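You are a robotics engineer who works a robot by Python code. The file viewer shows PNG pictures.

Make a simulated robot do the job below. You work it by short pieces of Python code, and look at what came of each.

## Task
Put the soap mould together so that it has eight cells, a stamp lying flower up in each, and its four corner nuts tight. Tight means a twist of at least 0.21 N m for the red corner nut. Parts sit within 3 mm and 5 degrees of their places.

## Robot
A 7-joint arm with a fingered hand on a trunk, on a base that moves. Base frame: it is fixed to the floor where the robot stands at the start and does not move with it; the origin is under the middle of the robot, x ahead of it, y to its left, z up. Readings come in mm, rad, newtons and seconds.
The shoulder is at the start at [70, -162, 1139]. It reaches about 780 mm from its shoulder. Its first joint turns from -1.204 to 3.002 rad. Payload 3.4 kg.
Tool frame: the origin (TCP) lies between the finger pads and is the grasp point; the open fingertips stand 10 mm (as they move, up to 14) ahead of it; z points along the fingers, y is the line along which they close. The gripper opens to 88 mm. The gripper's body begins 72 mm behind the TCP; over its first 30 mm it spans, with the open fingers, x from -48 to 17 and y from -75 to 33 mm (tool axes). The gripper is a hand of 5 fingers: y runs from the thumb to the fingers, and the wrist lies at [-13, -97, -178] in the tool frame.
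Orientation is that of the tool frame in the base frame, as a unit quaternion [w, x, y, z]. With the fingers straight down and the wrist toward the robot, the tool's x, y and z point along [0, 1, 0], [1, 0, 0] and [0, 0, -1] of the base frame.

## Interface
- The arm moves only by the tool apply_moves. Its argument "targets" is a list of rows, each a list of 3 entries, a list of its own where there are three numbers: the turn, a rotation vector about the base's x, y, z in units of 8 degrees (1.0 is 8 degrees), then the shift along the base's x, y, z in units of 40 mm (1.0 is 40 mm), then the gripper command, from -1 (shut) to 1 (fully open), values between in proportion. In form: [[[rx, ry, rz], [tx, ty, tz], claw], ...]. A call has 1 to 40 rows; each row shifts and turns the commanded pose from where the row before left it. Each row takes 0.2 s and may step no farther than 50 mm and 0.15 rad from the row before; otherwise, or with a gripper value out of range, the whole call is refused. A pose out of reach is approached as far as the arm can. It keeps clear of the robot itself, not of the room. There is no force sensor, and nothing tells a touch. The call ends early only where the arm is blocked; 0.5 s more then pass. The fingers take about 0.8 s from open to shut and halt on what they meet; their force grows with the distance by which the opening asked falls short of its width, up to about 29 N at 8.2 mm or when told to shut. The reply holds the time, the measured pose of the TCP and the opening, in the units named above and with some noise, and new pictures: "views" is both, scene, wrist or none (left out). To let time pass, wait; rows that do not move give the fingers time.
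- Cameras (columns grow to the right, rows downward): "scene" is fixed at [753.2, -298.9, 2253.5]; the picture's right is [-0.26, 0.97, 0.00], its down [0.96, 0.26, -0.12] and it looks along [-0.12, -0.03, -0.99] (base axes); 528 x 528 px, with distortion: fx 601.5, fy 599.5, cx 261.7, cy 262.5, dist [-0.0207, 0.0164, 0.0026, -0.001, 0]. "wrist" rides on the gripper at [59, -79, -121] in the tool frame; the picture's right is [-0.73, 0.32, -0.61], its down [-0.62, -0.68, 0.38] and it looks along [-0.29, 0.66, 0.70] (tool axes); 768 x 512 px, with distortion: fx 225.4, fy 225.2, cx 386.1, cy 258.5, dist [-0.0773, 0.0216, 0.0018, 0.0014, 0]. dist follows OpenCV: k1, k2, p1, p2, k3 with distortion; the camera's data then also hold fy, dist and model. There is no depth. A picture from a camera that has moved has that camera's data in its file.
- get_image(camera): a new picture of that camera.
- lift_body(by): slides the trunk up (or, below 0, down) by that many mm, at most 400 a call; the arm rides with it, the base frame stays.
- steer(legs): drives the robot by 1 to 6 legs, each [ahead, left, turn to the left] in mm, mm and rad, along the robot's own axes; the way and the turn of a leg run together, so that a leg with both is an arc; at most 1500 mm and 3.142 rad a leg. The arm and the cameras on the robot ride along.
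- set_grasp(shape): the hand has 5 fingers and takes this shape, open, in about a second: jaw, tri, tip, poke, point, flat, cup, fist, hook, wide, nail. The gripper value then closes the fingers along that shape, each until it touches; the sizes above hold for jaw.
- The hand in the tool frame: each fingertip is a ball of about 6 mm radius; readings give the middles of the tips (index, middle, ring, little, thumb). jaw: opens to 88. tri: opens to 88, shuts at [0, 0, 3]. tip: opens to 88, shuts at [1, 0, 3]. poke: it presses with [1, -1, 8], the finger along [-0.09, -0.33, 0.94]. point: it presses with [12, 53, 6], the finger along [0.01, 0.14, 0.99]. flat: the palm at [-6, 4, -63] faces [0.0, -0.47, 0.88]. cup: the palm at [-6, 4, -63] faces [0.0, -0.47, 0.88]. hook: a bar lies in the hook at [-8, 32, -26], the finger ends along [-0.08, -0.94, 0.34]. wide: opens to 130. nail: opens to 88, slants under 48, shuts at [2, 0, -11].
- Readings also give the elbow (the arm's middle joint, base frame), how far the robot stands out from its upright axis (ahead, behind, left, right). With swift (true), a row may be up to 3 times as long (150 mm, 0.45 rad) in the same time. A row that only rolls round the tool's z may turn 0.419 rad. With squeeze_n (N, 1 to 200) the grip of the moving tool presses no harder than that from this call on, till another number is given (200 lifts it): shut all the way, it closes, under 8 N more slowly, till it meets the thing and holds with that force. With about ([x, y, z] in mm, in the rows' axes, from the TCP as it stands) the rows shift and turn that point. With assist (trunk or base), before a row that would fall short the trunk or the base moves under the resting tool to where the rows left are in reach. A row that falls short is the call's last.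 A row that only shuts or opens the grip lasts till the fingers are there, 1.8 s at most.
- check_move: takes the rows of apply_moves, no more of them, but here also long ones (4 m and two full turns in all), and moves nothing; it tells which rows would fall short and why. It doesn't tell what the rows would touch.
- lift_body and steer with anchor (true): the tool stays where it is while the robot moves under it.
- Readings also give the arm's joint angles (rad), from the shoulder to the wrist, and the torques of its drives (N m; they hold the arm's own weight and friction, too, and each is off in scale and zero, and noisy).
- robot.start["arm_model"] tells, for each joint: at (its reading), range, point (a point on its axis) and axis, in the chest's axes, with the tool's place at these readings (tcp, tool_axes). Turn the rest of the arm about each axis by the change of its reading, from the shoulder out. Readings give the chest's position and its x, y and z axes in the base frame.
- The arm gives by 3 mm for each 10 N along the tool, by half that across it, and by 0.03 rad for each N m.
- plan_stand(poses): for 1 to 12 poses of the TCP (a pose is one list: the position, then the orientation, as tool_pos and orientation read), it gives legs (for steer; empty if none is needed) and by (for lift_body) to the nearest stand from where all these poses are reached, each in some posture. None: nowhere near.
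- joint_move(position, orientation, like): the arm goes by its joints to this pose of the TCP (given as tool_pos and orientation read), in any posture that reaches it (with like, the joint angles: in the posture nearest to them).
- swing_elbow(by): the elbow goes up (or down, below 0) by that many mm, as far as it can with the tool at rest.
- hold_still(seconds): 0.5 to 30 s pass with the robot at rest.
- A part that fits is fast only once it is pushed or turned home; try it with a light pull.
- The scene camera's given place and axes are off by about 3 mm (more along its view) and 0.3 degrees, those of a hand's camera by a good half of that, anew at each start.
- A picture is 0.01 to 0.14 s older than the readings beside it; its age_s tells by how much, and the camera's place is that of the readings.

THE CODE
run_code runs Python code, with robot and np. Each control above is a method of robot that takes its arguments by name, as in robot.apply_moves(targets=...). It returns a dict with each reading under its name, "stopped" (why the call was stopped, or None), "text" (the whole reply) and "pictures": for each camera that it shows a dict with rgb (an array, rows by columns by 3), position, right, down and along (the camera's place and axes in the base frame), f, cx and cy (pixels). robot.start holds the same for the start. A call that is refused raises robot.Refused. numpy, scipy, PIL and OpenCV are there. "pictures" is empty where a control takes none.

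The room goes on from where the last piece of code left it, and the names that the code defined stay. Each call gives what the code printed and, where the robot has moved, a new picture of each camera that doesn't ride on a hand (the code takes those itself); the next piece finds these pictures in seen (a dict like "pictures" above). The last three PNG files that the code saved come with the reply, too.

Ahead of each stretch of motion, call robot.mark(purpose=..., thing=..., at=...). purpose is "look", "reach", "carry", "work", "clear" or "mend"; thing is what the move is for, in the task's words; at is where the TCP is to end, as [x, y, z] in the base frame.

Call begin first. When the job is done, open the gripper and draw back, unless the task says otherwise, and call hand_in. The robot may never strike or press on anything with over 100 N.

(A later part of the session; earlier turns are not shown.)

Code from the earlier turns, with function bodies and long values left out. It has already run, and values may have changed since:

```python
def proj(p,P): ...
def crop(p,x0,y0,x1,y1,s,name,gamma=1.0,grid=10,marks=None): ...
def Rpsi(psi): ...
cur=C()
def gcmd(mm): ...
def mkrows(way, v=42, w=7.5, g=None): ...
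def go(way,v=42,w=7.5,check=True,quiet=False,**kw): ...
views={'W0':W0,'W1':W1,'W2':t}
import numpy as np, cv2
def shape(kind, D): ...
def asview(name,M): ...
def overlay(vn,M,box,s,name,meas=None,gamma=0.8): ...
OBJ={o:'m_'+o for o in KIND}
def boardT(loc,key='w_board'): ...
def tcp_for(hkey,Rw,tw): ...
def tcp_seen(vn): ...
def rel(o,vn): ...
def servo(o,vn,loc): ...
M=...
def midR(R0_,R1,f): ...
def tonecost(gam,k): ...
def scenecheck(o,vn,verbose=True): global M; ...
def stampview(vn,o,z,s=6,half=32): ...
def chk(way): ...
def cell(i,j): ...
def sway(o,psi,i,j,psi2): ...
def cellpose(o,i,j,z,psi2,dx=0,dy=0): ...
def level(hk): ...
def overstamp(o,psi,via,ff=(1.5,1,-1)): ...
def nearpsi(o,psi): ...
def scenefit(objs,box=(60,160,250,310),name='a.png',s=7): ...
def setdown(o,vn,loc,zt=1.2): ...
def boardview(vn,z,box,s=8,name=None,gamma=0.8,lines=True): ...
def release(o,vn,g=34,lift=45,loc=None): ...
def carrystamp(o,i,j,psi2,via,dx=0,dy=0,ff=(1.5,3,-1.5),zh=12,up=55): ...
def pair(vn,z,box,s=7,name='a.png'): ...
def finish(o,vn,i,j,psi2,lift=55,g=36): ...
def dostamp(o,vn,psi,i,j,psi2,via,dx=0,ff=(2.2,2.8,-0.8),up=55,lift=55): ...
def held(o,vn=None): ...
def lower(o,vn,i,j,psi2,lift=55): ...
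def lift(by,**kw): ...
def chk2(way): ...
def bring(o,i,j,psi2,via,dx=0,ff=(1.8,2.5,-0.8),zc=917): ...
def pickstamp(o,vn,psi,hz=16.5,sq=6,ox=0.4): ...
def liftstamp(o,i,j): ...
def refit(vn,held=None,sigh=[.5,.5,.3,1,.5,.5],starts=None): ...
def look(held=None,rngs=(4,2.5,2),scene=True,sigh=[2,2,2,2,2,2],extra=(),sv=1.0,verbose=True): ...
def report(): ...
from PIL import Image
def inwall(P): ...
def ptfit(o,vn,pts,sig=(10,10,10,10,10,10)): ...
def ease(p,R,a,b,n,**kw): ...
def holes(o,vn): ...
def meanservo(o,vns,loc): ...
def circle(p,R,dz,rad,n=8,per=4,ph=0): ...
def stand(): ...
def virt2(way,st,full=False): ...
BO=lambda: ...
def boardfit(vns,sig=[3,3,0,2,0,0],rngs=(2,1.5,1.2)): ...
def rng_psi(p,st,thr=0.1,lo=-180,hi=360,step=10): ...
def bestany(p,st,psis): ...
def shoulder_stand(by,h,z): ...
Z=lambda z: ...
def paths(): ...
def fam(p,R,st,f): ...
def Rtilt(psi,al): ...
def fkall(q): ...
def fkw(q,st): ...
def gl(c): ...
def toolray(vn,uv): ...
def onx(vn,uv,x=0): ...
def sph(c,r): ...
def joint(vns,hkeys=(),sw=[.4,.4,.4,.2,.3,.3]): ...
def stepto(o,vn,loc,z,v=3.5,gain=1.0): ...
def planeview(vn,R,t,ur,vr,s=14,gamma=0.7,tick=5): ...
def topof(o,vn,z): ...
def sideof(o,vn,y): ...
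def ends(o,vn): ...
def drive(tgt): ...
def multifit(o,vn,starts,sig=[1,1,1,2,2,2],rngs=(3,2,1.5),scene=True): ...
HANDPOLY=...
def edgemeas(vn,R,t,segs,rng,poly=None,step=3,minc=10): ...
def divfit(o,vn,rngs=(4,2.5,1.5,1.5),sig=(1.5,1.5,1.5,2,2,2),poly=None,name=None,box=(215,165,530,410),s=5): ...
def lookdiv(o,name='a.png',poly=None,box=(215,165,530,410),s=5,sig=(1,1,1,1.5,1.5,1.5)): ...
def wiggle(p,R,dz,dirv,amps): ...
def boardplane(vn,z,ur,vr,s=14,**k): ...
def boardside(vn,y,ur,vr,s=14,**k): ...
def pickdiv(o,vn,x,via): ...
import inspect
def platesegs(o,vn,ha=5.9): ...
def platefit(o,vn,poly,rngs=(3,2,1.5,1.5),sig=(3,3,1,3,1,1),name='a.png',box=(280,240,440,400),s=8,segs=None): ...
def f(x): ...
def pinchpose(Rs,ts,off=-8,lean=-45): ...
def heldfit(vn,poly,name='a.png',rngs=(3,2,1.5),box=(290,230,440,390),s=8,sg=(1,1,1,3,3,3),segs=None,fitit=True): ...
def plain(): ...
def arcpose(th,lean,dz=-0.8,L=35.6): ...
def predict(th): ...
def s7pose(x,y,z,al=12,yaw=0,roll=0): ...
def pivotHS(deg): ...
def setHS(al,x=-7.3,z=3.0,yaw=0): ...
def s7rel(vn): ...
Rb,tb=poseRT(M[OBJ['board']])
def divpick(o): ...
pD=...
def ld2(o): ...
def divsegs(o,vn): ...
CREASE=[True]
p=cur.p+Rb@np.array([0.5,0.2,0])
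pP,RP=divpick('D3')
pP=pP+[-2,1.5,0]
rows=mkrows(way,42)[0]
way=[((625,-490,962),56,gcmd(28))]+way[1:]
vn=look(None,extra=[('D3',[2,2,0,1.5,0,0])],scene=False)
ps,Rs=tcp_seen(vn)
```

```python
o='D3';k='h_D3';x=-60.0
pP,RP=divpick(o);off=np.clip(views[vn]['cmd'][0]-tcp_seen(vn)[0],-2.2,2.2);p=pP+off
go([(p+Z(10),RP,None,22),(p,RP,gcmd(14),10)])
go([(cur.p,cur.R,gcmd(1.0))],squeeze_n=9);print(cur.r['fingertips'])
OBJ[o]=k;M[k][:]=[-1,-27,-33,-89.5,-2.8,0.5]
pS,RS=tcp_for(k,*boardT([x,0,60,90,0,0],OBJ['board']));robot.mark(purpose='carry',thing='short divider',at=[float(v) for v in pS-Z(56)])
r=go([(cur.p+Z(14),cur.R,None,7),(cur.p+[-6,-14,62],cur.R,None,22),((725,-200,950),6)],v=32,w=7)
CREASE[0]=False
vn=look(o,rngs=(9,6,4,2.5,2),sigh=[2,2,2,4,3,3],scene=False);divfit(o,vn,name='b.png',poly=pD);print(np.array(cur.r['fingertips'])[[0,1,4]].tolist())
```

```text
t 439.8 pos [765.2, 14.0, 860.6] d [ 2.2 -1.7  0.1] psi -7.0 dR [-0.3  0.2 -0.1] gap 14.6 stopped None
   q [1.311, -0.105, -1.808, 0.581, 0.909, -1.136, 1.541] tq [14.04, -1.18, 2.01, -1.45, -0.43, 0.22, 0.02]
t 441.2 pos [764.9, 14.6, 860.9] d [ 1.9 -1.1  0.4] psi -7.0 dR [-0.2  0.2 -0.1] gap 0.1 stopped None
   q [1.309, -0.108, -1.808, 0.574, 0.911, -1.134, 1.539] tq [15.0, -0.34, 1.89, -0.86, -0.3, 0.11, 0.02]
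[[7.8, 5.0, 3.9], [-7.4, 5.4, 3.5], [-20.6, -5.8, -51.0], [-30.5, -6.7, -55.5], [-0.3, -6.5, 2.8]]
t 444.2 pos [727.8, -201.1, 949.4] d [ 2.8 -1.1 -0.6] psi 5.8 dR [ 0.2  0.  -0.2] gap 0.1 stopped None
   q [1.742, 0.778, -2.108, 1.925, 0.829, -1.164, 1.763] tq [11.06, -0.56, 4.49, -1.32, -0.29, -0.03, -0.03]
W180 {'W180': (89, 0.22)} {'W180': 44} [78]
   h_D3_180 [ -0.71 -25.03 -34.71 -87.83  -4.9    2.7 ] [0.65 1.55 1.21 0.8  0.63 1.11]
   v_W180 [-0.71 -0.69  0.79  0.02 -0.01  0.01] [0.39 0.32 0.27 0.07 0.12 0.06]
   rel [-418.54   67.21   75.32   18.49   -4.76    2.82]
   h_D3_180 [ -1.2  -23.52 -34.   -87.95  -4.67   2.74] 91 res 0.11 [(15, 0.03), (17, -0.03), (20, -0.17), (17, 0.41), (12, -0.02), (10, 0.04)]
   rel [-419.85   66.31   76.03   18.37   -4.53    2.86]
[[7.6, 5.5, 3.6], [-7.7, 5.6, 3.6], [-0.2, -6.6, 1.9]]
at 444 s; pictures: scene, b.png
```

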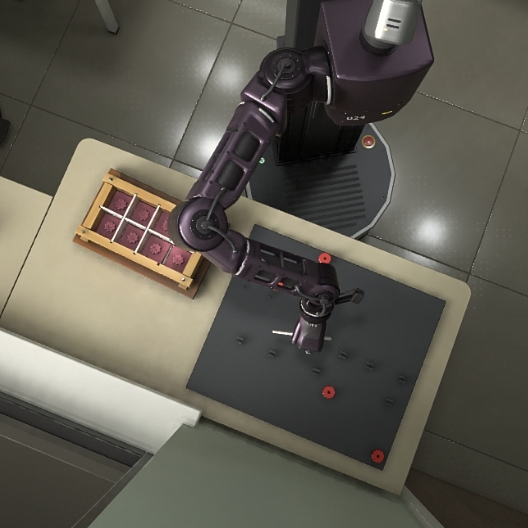

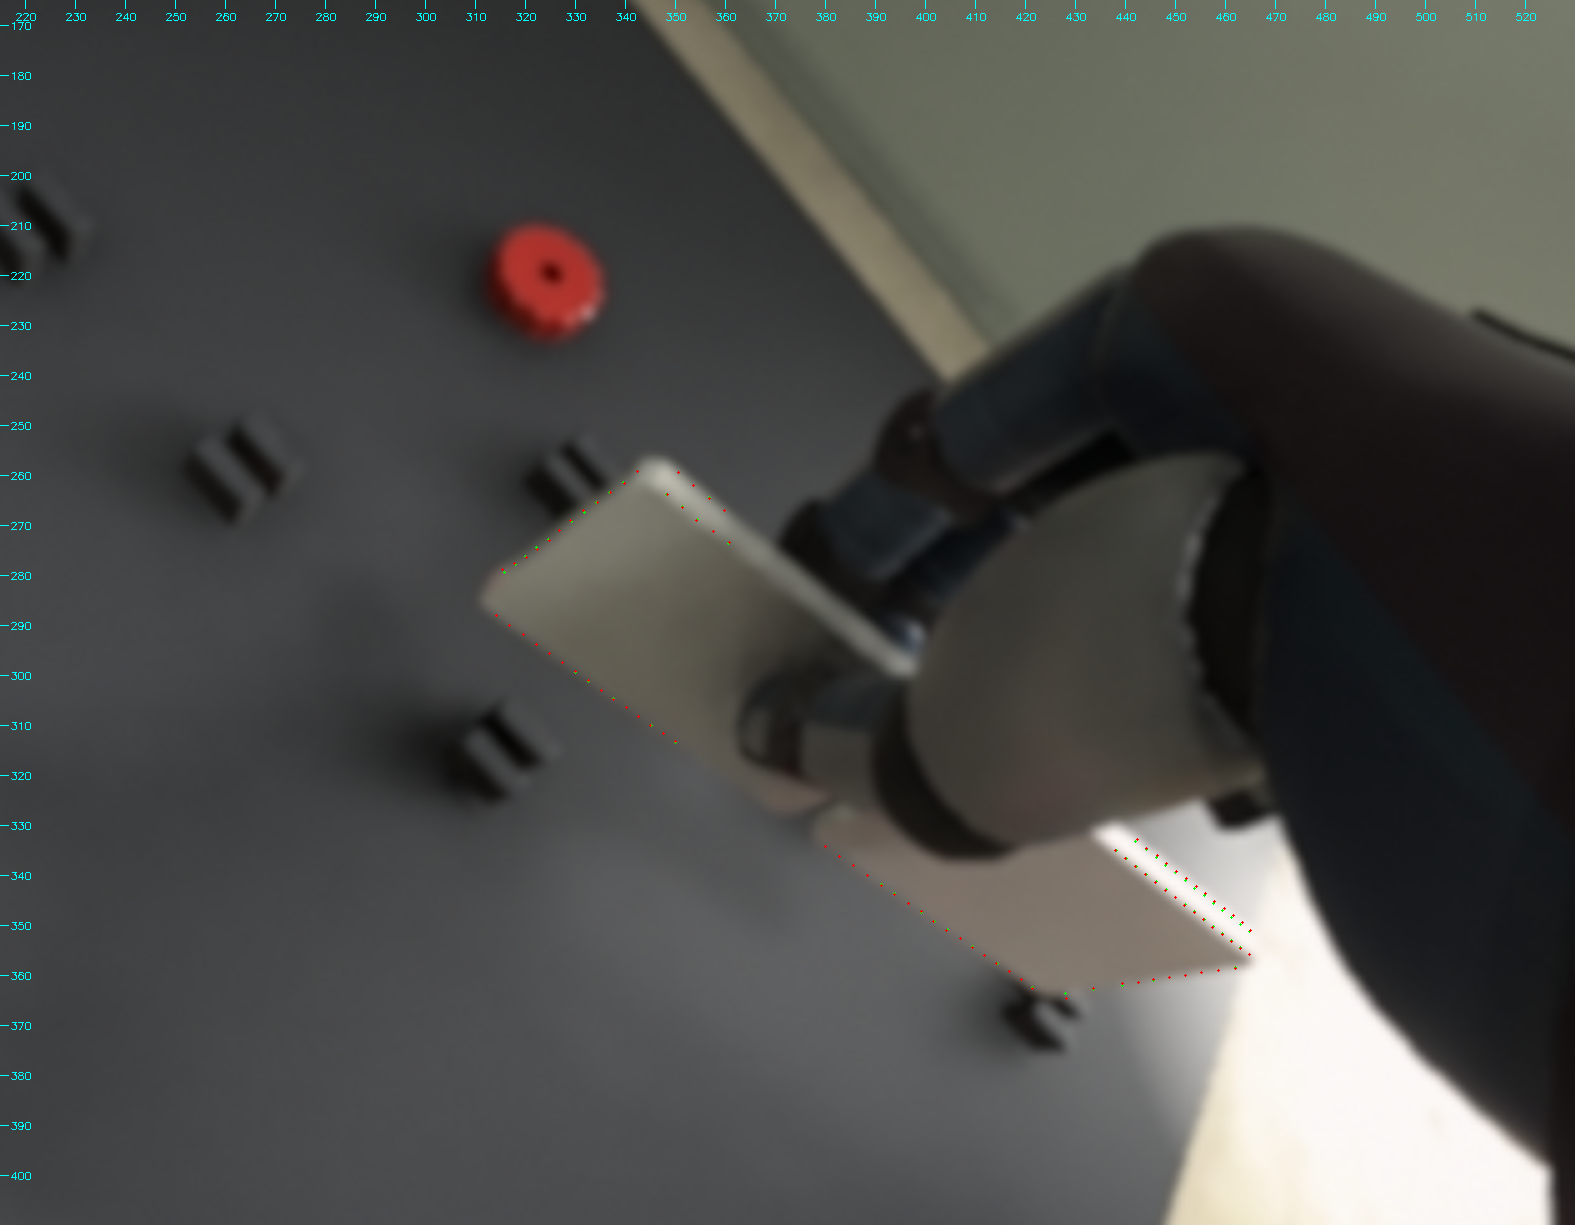

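```python
p,R=tcp_for(OBJ[o],*boardT([-59.8,0.2,53.5,89.9,0,0],OBJ['board']));p=p+[-2.3,1.2,-0.3]
r=go([((640,-470,962),54),(p+[6,10,30],R),(p+Z(6),R,None,14),(p,R,None,6)],v=32,w=7)
CREASE[0]=True
vn=ld2('D3')
ims=[boardplane(v,48.3,(-70,-50),yr,s=22,tick=2,gamma=1.0) for yr in((52,72),(-72,-52)) for v in('W157','W178',vn)]
Image.fromarray(np.vstack([np.hstack(ims[:3]),np.hstack(ims[3:])])).save('b.png')
```

```text
t 448.5 pos [572.8, -562.3, 925.4] d [ 1.8 -0.8 -0.5] psi 77.2 dR [-0.1  0.2 -0.3] gap 0.1 stopped None
   q [1.878, 2.135, -2.079, 1.798, 2.079, -1.133, -1.433] tq [-1.45, -3.6, 4.5, -0.07, 0.6, 0.21, 0.04]
W181 [ 0.45 -0.36  1.48  0.08  0.31 -0.11]
   h_D3_180 [ -1.97 -23.16 -33.95 -88.82  -5.24   2.51] 82 res 0.09 [(17, 0.02), (18, -0.1), (5, 0.01), (18, 0.04), (12, 0.01), (12, 0.0)]
   rel [-58.05  -0.35  52.62  88.79  -0.58   0.26]
  end [-59.38 -63.32  52.9 ]
  end [-56.72  62.62  52.34]
[[7.8, 5.3, 4.5], [-7.7, 5.6, 3.6], [0.4, -6.0, 2.2]]
at 449 s; pictures: scene, a.png, b.png
```

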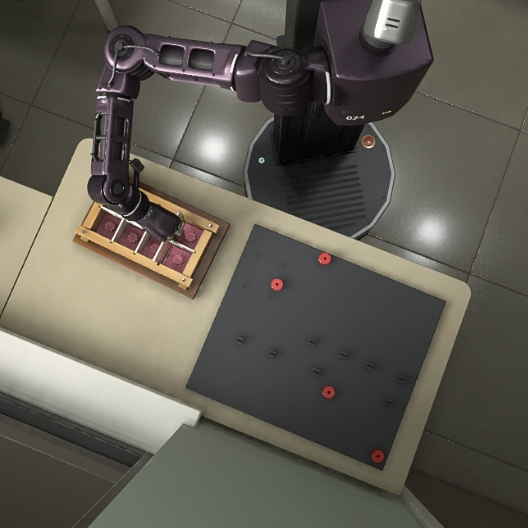

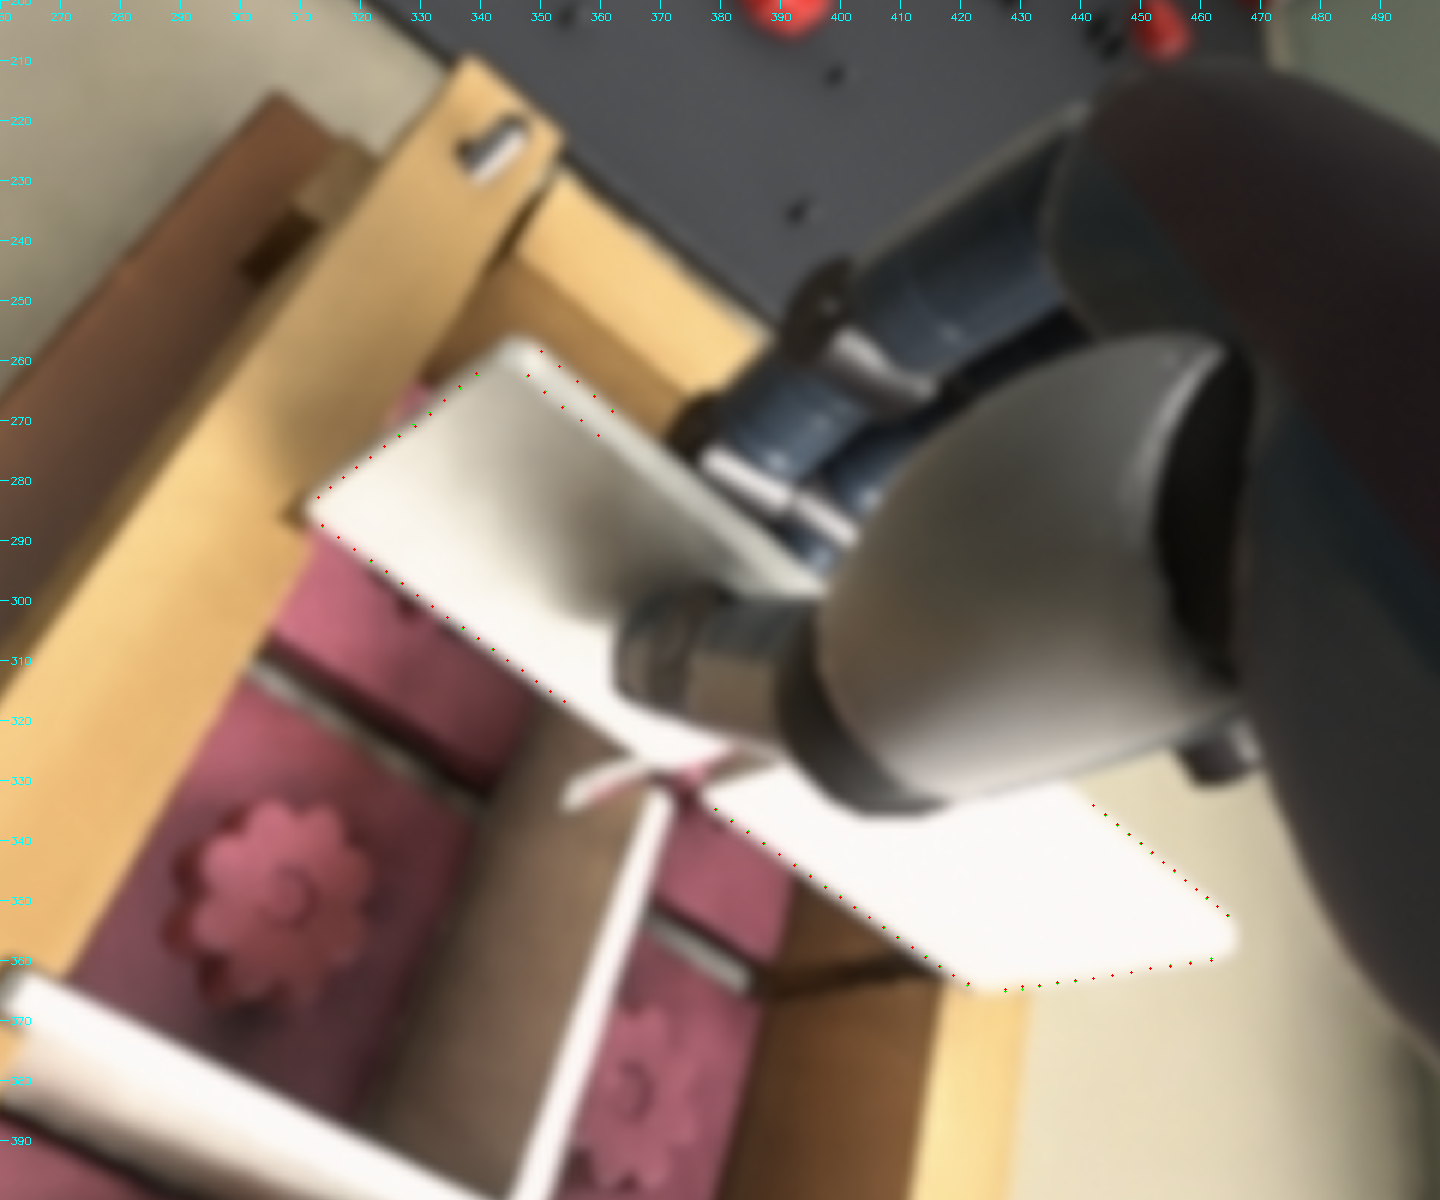

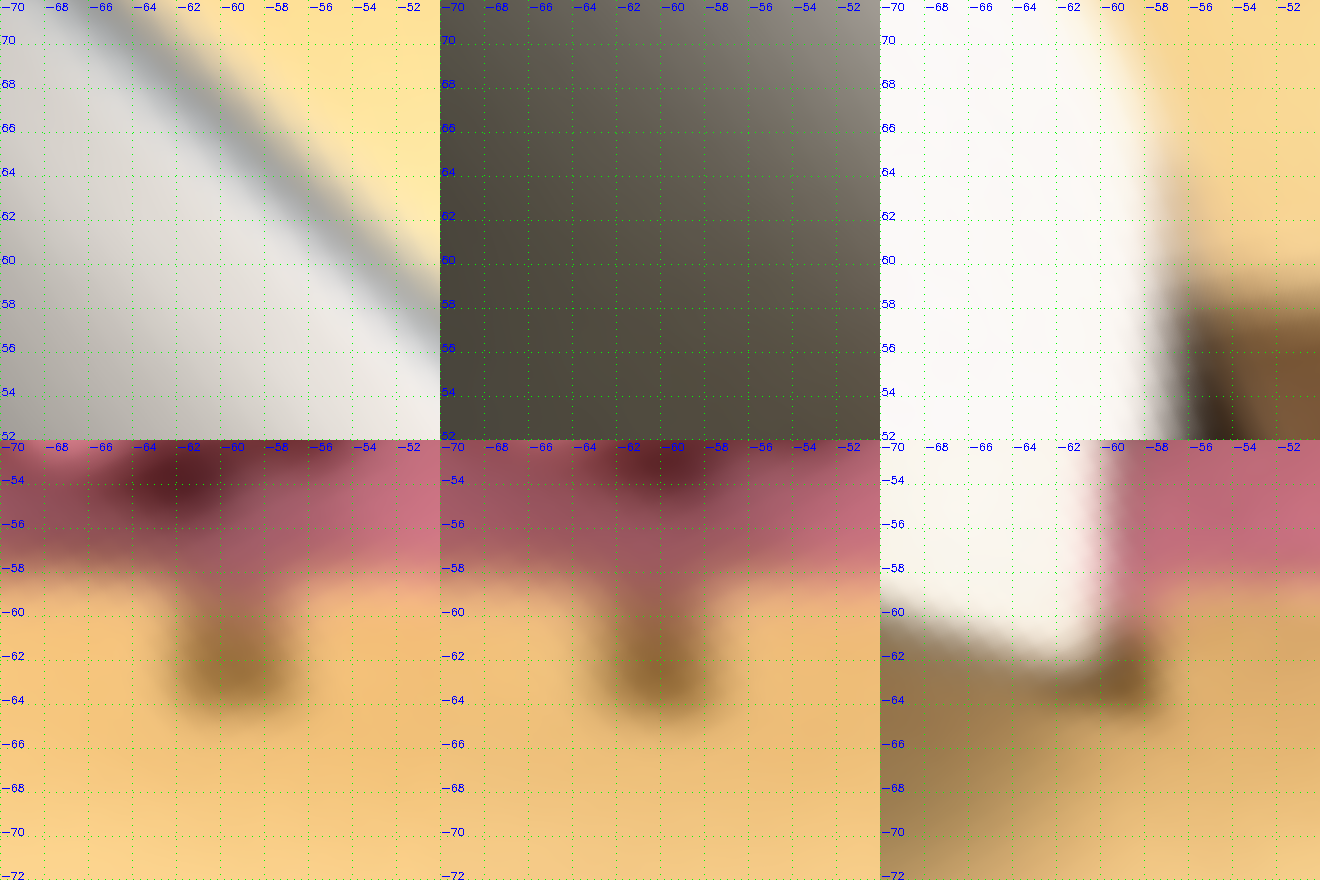

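```python
p,R=servo('D3',vn,[-60.2,0.2,49.2,89.9,-0.2,0]);print(Rb.T@(p-cur.p))
r=go([(p,R,None,2.5)],w=2)
vn=ld2('D3');e=rel('D3',vn)
if abs(e[0]+60.2)<0.9 and abs(e[1]-0.2)<1.2 and abs(e[3]-89.9)<0.45:
    p=cur.p+Rb@np.array([(-60.2-e[0])*.7,(0.2-e[1])*.7,0])
    r=go([(p,cur.R)]+wiggle(p,cur.R,5,Rb[:,0],[0,.3,-.3,0]))
    vn=ld2('D3')
```

```text
[-1.45595658  0.40395209 -3.53400195]
t 449.2 pos [573.7, -561.3, 922.0] d [ 2.  -1.1 -0.4] psi 78.4 dR [ 0.1 -0.  -0.2] gap 0.1 stopped None
   q [1.89, 2.133, -2.096, 1.789, 2.087, -1.133, -1.464] tq [-1.33, -2.84, 4.65, 0.05, 0.62, 0.13, -0.01]
W182 [ 0.8  -0.34  0.19  0.01  0.29 -0.18]
   h_D3_180 [ -2.07 -23.12 -33.77 -88.8   -5.23   2.58] 81 res 0.09 [(17, 0.04), (18, -0.1), (5, -0.05), (17, 0.09), (12, 0.03), (12, -0.02)]
   rel [-60.11   0.29  49.89  89.78  -0.16  -0.02]
  end [-60.36 -62.7   49.86]
  end [-59.86  63.27  49.91]
[[7.8, 5.3, 4.5], [-7.7, 5.6, 3.6], [0.4, -6.0, 2.2]]
t 450.5 pos [573.7, -561.3, 917.1] d [ 2.1 -1.2 -0.3] psi 78.4 dR [-0.1  0.  -0.2] gap 0.1 stopped None
   q [1.894, 2.131, -2.114, 1.784, 2.087, -1.122, -1.473] tq [-1.31, -3.74, 4.53, 0.0, 0.58, 0.21, 0.0]
W183 [-0.65 -0.45  1.86  0.    0.29 -0.11]
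   h_D3_180 [ -2.03 -23.05 -33.83 -88.76  -5.2    2.69] 81 res 0.07 [(17, 0.04), (18, -0.07), (5, -0.01), (17, 0.06), (12, 0.02), (12, 0.01)]
   rel [-60.26   0.25  45.51  89.89  -0.11  -0.01]
  end [-60.37 -62.74  45.5 ]
  end [-60.14  63.24  45.52]
[[7.8, 5.3, 4.5], [-7.7, 5.6, 3.6], [0.4, -6.0, 2.2]]
at 451 s; pictures: scene, a.png
```

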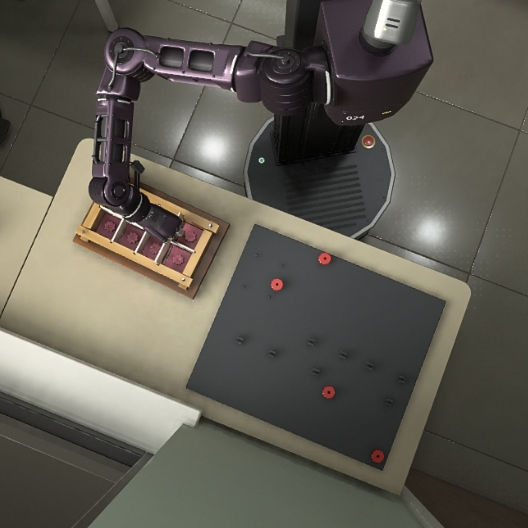

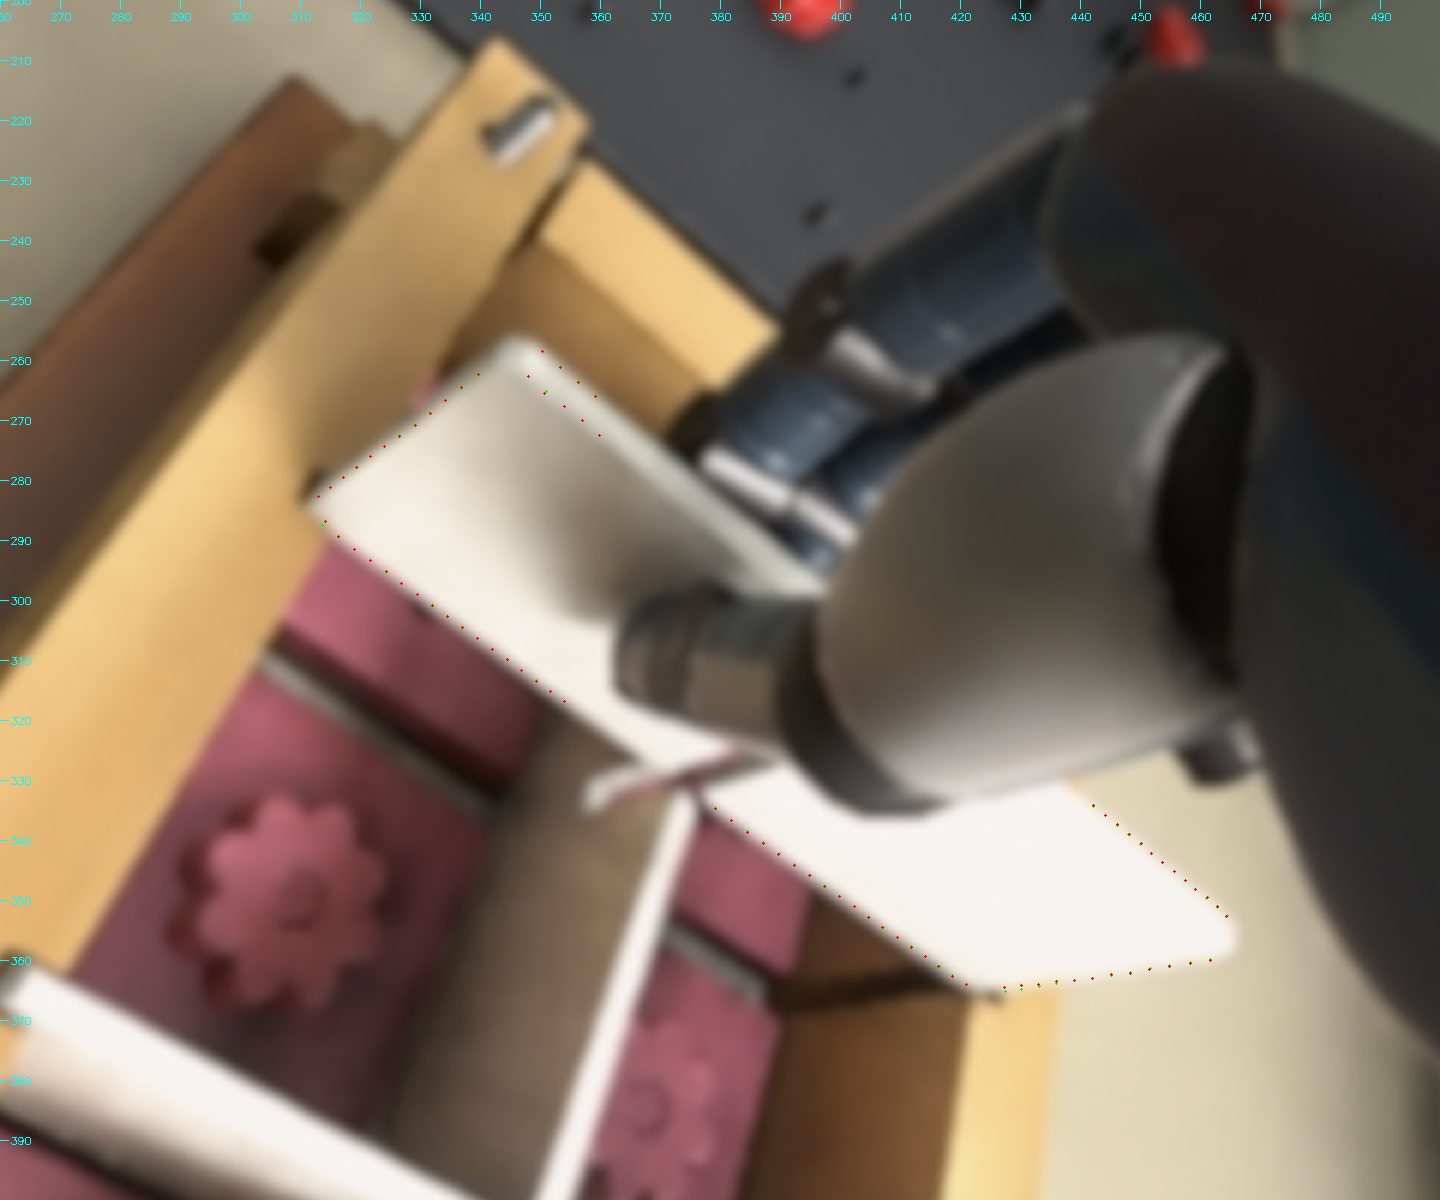

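```python
r=go([(cur.p-Z(26),cur.R,None,4)])
vn=ld2('D3');e=rel('D3',vn)
if e[2]<22 and abs(e[5])<1.5:
    r=go([(cur.p-Z(e[2]-5),cur.R,None,5)])
    robot.mark(purpose='work',thing='short divider',at=[float(v) for v in cur.p-Z(3)])
    r=go([(cur.p-Z(3.5),cur.R,None,2)])
    vn=look(None,scene=False,verbose=False);print(rel('D3',vn));crop(views[vn],260,200,500,400,6,'a.png')
```

```text
t 452.3 pos [573.0, -561.4, 891.2] d [ 1.4 -1.3 -0.2] psi 78.4 dR [-0.1  0.  -0.2] gap 0.1 stopped None
   q [1.93, 2.114, -2.224, 1.74, 2.094, -1.066, -1.534] tq [-1.31, -4.29, 4.43, 0.15, 0.56, 0.2, -0.02]
W184 [ 0.18 -0.13  1.64 -0.05  0.23 -0.17]
   h_D3_180 [ -1.94 -23.07 -33.67 -88.51  -4.98   2.68] 60 res 0.07 [(13, 0.01), (11, -0.19), (5, 0.05), (17, 0.01), (8, 0.02), (6, 0.03)]
   rel [-60.23   0.02  19.51  90.11   0.09   0.  ]
  end [-60.11 -62.97  19.52]
  end [-60.36  63.    19.51]
[[7.8, 5.3, 4.5], [-7.0, 5.1, 4.2], [0.4, -6.0, 2.2]]
t 453.2 pos [572.8, -561.1, 877.1] d [ 1.2 -1.   0.3] psi 78.4 dR [-0.1  0.  -0.2] gap 0.1 stopped None
   q [1.957, 2.105, -2.286, 1.712, 2.1, -1.038, -1.569] tq [-2.11, -3.52, 4.77, 0.54, 0.53, 0.1, -0.02]
t 453.8 pos [573.5, -560.9, 874.2] d [ 1.9 -0.8  0.9] psi 78.4 dR [-0.1  0.  -0.2] gap 0.1 stopped None
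   q [1.962, 2.103, -2.297, 1.705, 2.103, -1.035, -1.576] tq [-1.59, -4.3, 3.27, -0.3, 0.31, 0.25, -0.05]
[-60.24670185   0.26678447   2.72835934  90.11233299   0.06436667  -0.06432352]
at 454 s; pictures: scene, a.png
```

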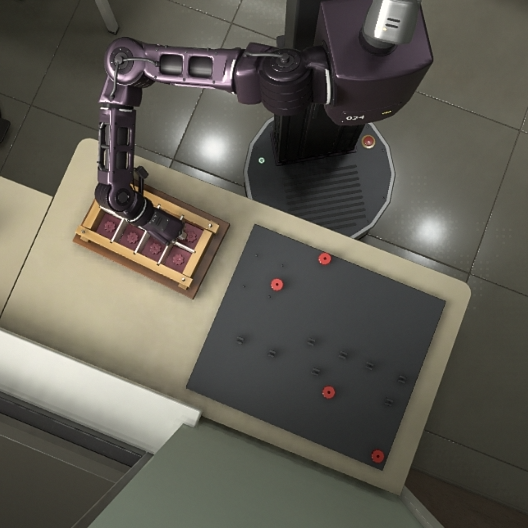

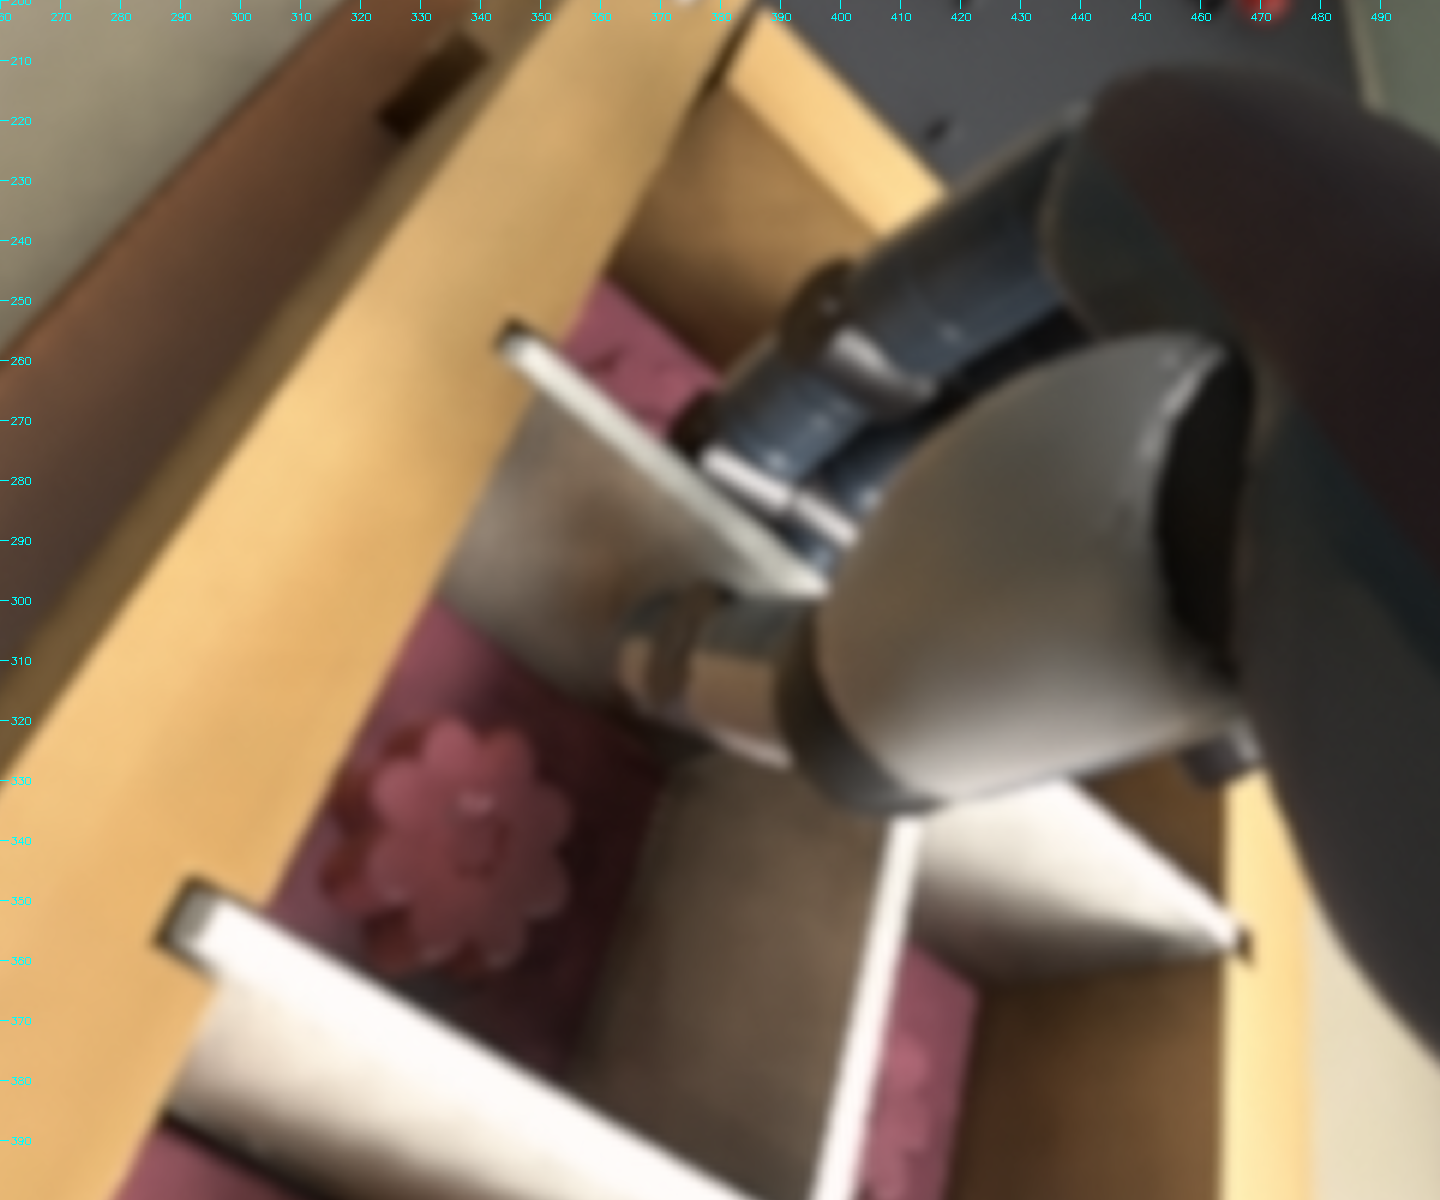

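```python
robot.mark(purpose='clear',thing='short divider',at=[float(v) for v in cur.p+Z(60)])
ease(cur.p+Z(2.0),cur.R,3,22,4,squeeze_n=15)
r=go([(cur.p+Z(20),cur.R,None,10),(cur.p+[3,10,60],cur.R,gcmd(30),25)])
M['b_D3']=np.array([-60.1,0.25,3.8,90,0,0.]);OBJ['D3']='b_D3'
vn=look(None,extra=[('D3',[1,1,1,1,1,1])],scene=False)
overlay(vn,M,(230,180,500,420),5,'a.png',1)
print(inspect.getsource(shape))
```

```text
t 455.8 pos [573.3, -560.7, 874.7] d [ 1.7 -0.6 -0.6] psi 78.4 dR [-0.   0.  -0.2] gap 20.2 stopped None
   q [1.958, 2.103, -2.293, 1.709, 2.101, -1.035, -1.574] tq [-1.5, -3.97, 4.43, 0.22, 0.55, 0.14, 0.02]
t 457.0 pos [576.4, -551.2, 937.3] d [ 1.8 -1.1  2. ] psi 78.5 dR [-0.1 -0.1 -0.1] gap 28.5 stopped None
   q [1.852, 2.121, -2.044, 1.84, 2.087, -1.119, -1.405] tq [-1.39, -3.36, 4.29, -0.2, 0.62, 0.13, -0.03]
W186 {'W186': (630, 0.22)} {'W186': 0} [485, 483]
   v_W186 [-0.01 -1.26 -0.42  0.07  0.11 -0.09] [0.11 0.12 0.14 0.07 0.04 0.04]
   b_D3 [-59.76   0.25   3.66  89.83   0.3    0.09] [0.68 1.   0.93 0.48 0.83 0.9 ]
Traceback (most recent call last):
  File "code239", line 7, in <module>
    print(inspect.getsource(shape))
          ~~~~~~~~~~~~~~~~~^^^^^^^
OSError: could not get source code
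at 457 s; pictures: scene, a.png
```

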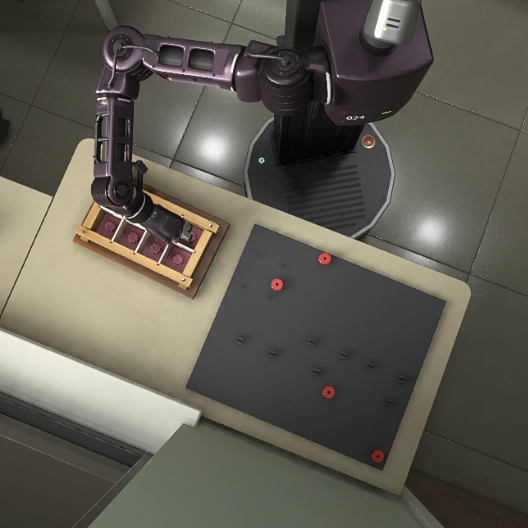

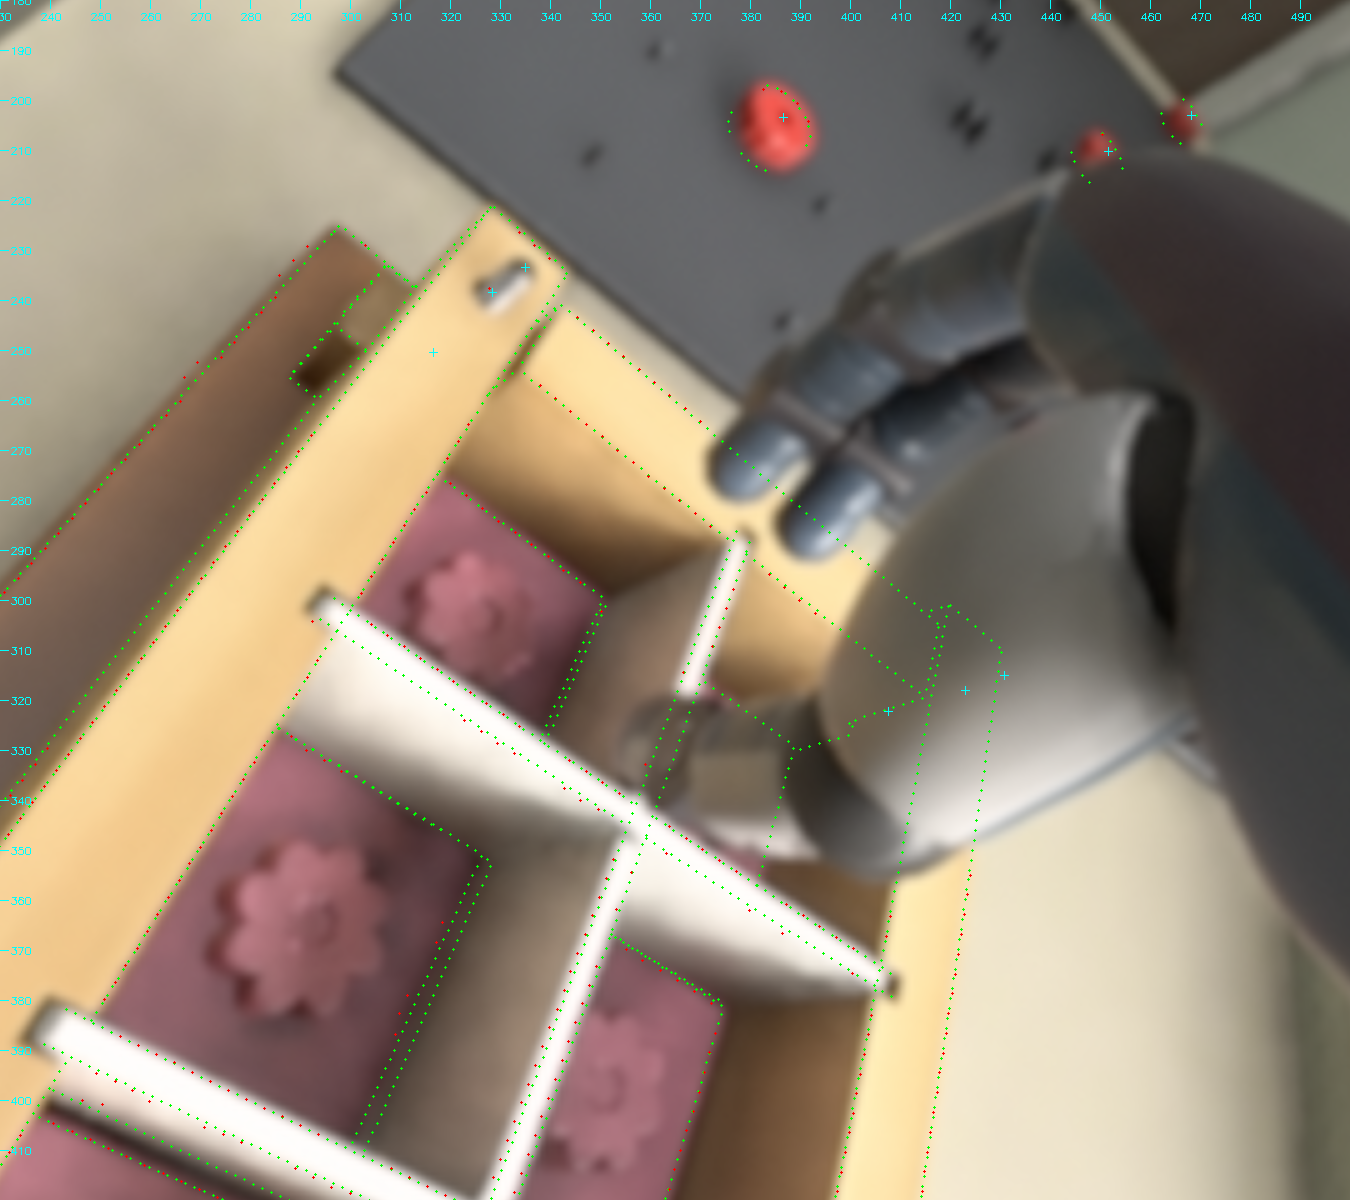

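```python
def nutcrop(vn,o,half=22,s=12,g=0.6):
    V=asview(vn,M);a=M['m_'+o];c=np.array([a[0],a[1],836.]);uv=proj(V,c[None])[0];d=c-np.array(V['position'])
    im=crop(views[vn],uv[0]-half,uv[1]-half,uv[0]+half,uv[1]+half,s,None,g,0)
    cv2.putText(im,'%s %s d%.0f el%.0f'%(vn,o,np.linalg.norm(d),np.degrees(np.arcsin(-d[2]/np.linalg.norm(d)))),(3,15),0,0.5,(255,255,0),1);return im
cands=[]
for v in views:
    if v[0]!='W' or 'v_'+v not in M: continue
    V=asview(v,M)
    for o in('N1','N2','N3','N4'):
        a=M['m_'+o];c=np.array([a[0],a[1],836.]);d=c-np.array(V['position'])
        if d@np.array(V['along'])<0.5*np.linalg.norm(d): continue
        uv=proj(V,c[None])[0]
        if 30<uv[0]<738 and 30<uv[1]<482 and cv2.pointPolygonTest(HANDPOLY,(float(uv[0]),float(uv[1])),True)<-15: cands.append((round(np.linalg.norm(d)),round(np.degrees(np.arcsin(-d[2]/np.linalg.norm(d)))),v,o))
cands.sort();print(cands[:25]);low=sorted([c for c in cands if c[1]<30],key=lambda c:c[0]);print(low[:10])
sel=cands[:3]+low[:3]
ims=[nutcrop(v,o) for _,_,v,o in sel];h=min(i.shape[0] for i in ims);w=min(i.shape[1] for i in ims);ims=[i[:h,:w] for i in ims]
Image.fromarray(np.vstack([np.hstack(ims[:3]),np.hstack(ims[3:6])])).save('a.png')
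print([(o,M['m_'+o].round(1)) for o in('N1','N2','N3','N4')])
```

```text
[(132, 82, 'W109', 'N3'), (152, 88, 'W47', 'N2'), (154, 84, 'W108', 'N3'), (159, 83, 'W110', 'N3'), (164, 87, 'W48', 'N2'), (166, 65, 'W112', 'N3'), (167, 61, 'W5', 'N1'), (175, 62, 'W54', 'N2'), (178, 63, 'W55', 'N2'), (194, 51, 'W41', 'N3'), (196, 36, 'W113', 'N4'), (204, 39, 'W114', 'N4'), (208, 53, 'W42', 'N3'), (213, 68, 'W4', 'N1'), (216, 69, 'W15', 'N3'), (220, 43, 'W112', 'N4'), (224, 59, 'W76', 'N2'), (236, 34, 'W109', 'N4'), (237, 49, 'W134', 'N3'), (238, 61, 'W78', 'N2'), (241, 53, 'W70', 'N2'), (243, 39, 'W25', 'N1'), (247, 40, 'W26', 'N1'), (248, 38, 'W108', 'N4'), (249, 75, 'W135', 'N2')]
[(309, 29, 'W47', 'N3'), (324, 21, 'W150', 'N3'), (332, 22, 'W151', 'N3'), (334, 27, 'W41', 'N4'), (338, 28, 'W62', 'N2'), (344, 29, 'W42', 'N4'), (351, 25, 'W5', 'N3'), (356, 25, 'W152', 'N3'), (356, 25, 'W153', 'N3'), (374, 26, 'W13', 'N1')]
[('N1', array([ 540.3, -211.9,    0. ,    0. ,    0. ,    0. ])), ('N2', array([ 629. , -304.9,    0. ,    0. ,    0. ,    0. ])), ('N3', array([ 838. , -126.4,    0. ,    0. ,    0. ,    0. ])), ('N4', array([947.1,  16.4,   0. ,   0. ,   0. ,   0. ]))]
at 457 s; pictures: a.png
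```

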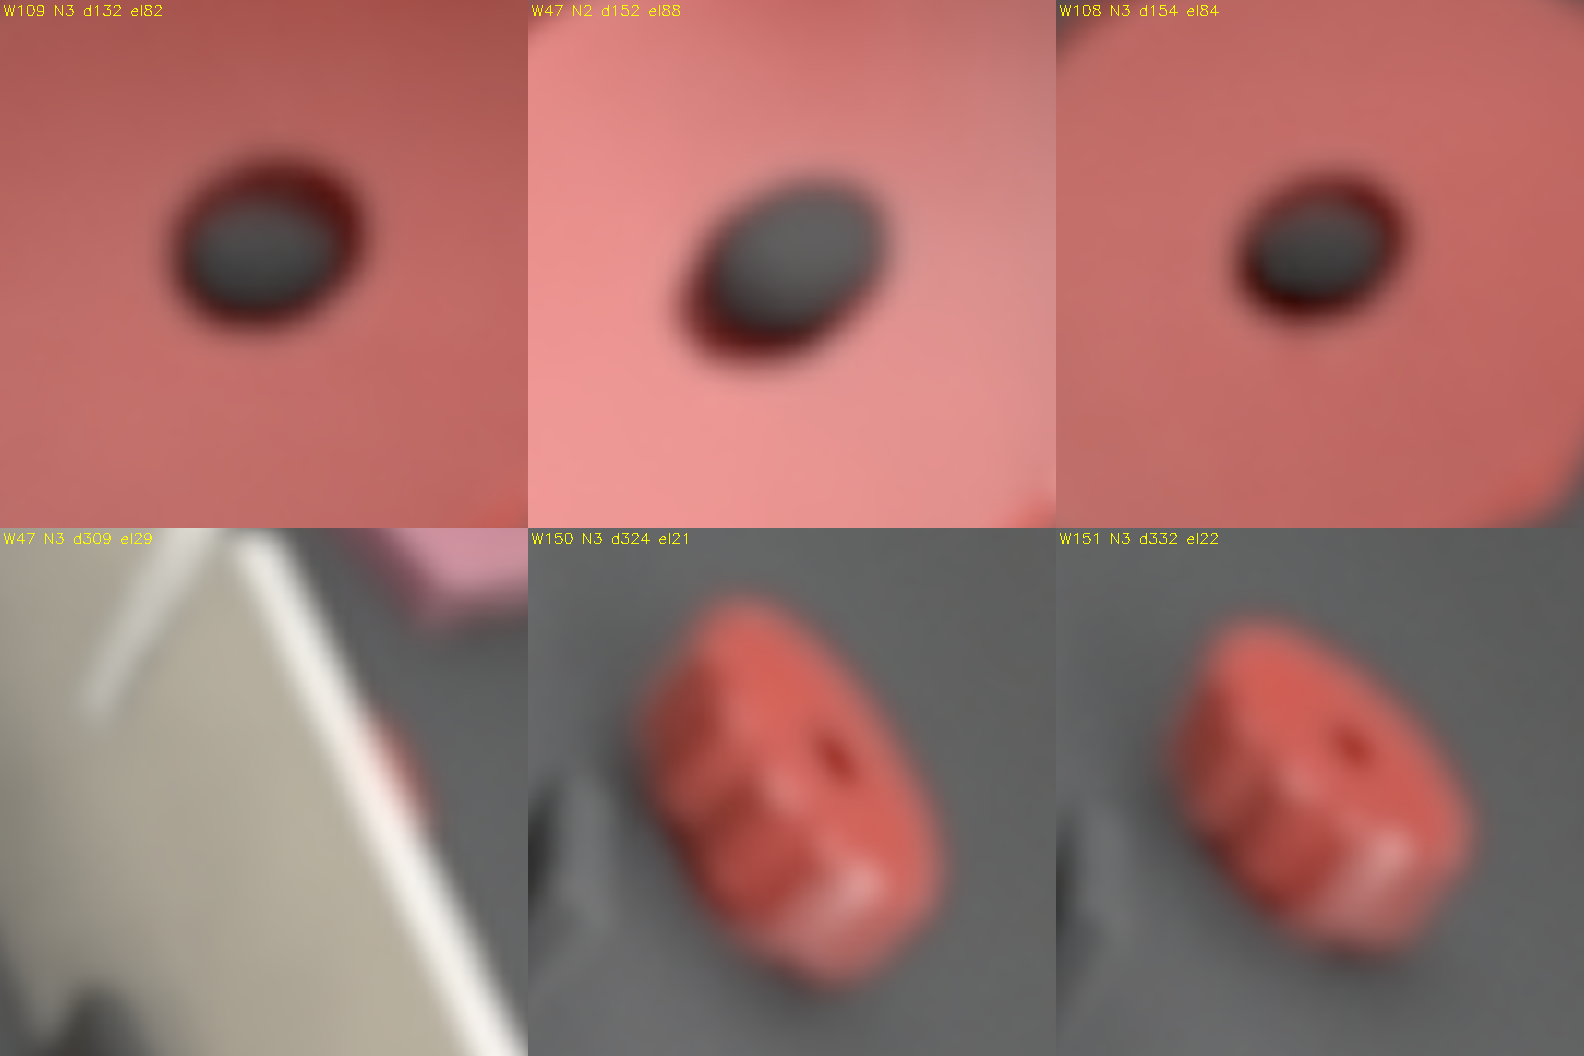

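```python
ims=[]
for v,o in(('W109','N3'),('W47','N2'),('W5','N1'),('W41','N3'),('W113','N4'),('W150','N3')):
    a=M['m_'+o];ims.append(planeview(v,np.eye(3),np.array([a[0],a[1],828.3+13]),(-22,22),(-22,22),s=11,tick=4))
Image.fromarray(np.vstack([np.hstack(ims[:3]),np.hstack(ims[3:6])])).save('a.png')
ims=[]
for v,o in(('W113','N4'),('W114','N4'),('W150','N3'),('W151','N3'),('W25','N1'),('W41','N3')):
    a=M['m_'+o];c=np.array([a[0],a[1],828.3]);d=c-np.array(asview(v,M)['position']);d[2]=0;d/=np.linalg.norm(d)
    ims.append(planeview(v,np.c_[np.cross(d,[0,0,1]),[0,0,1],-d],c,(-22,22),(-16,28),s=11,tick=4))
Image.fromarray(np.vstack([np.hstack(ims[:3]),np.hstack(ims[3:6])])).save('b.png')
```

```text
at 457 s; pictures: a.png, b.png
```

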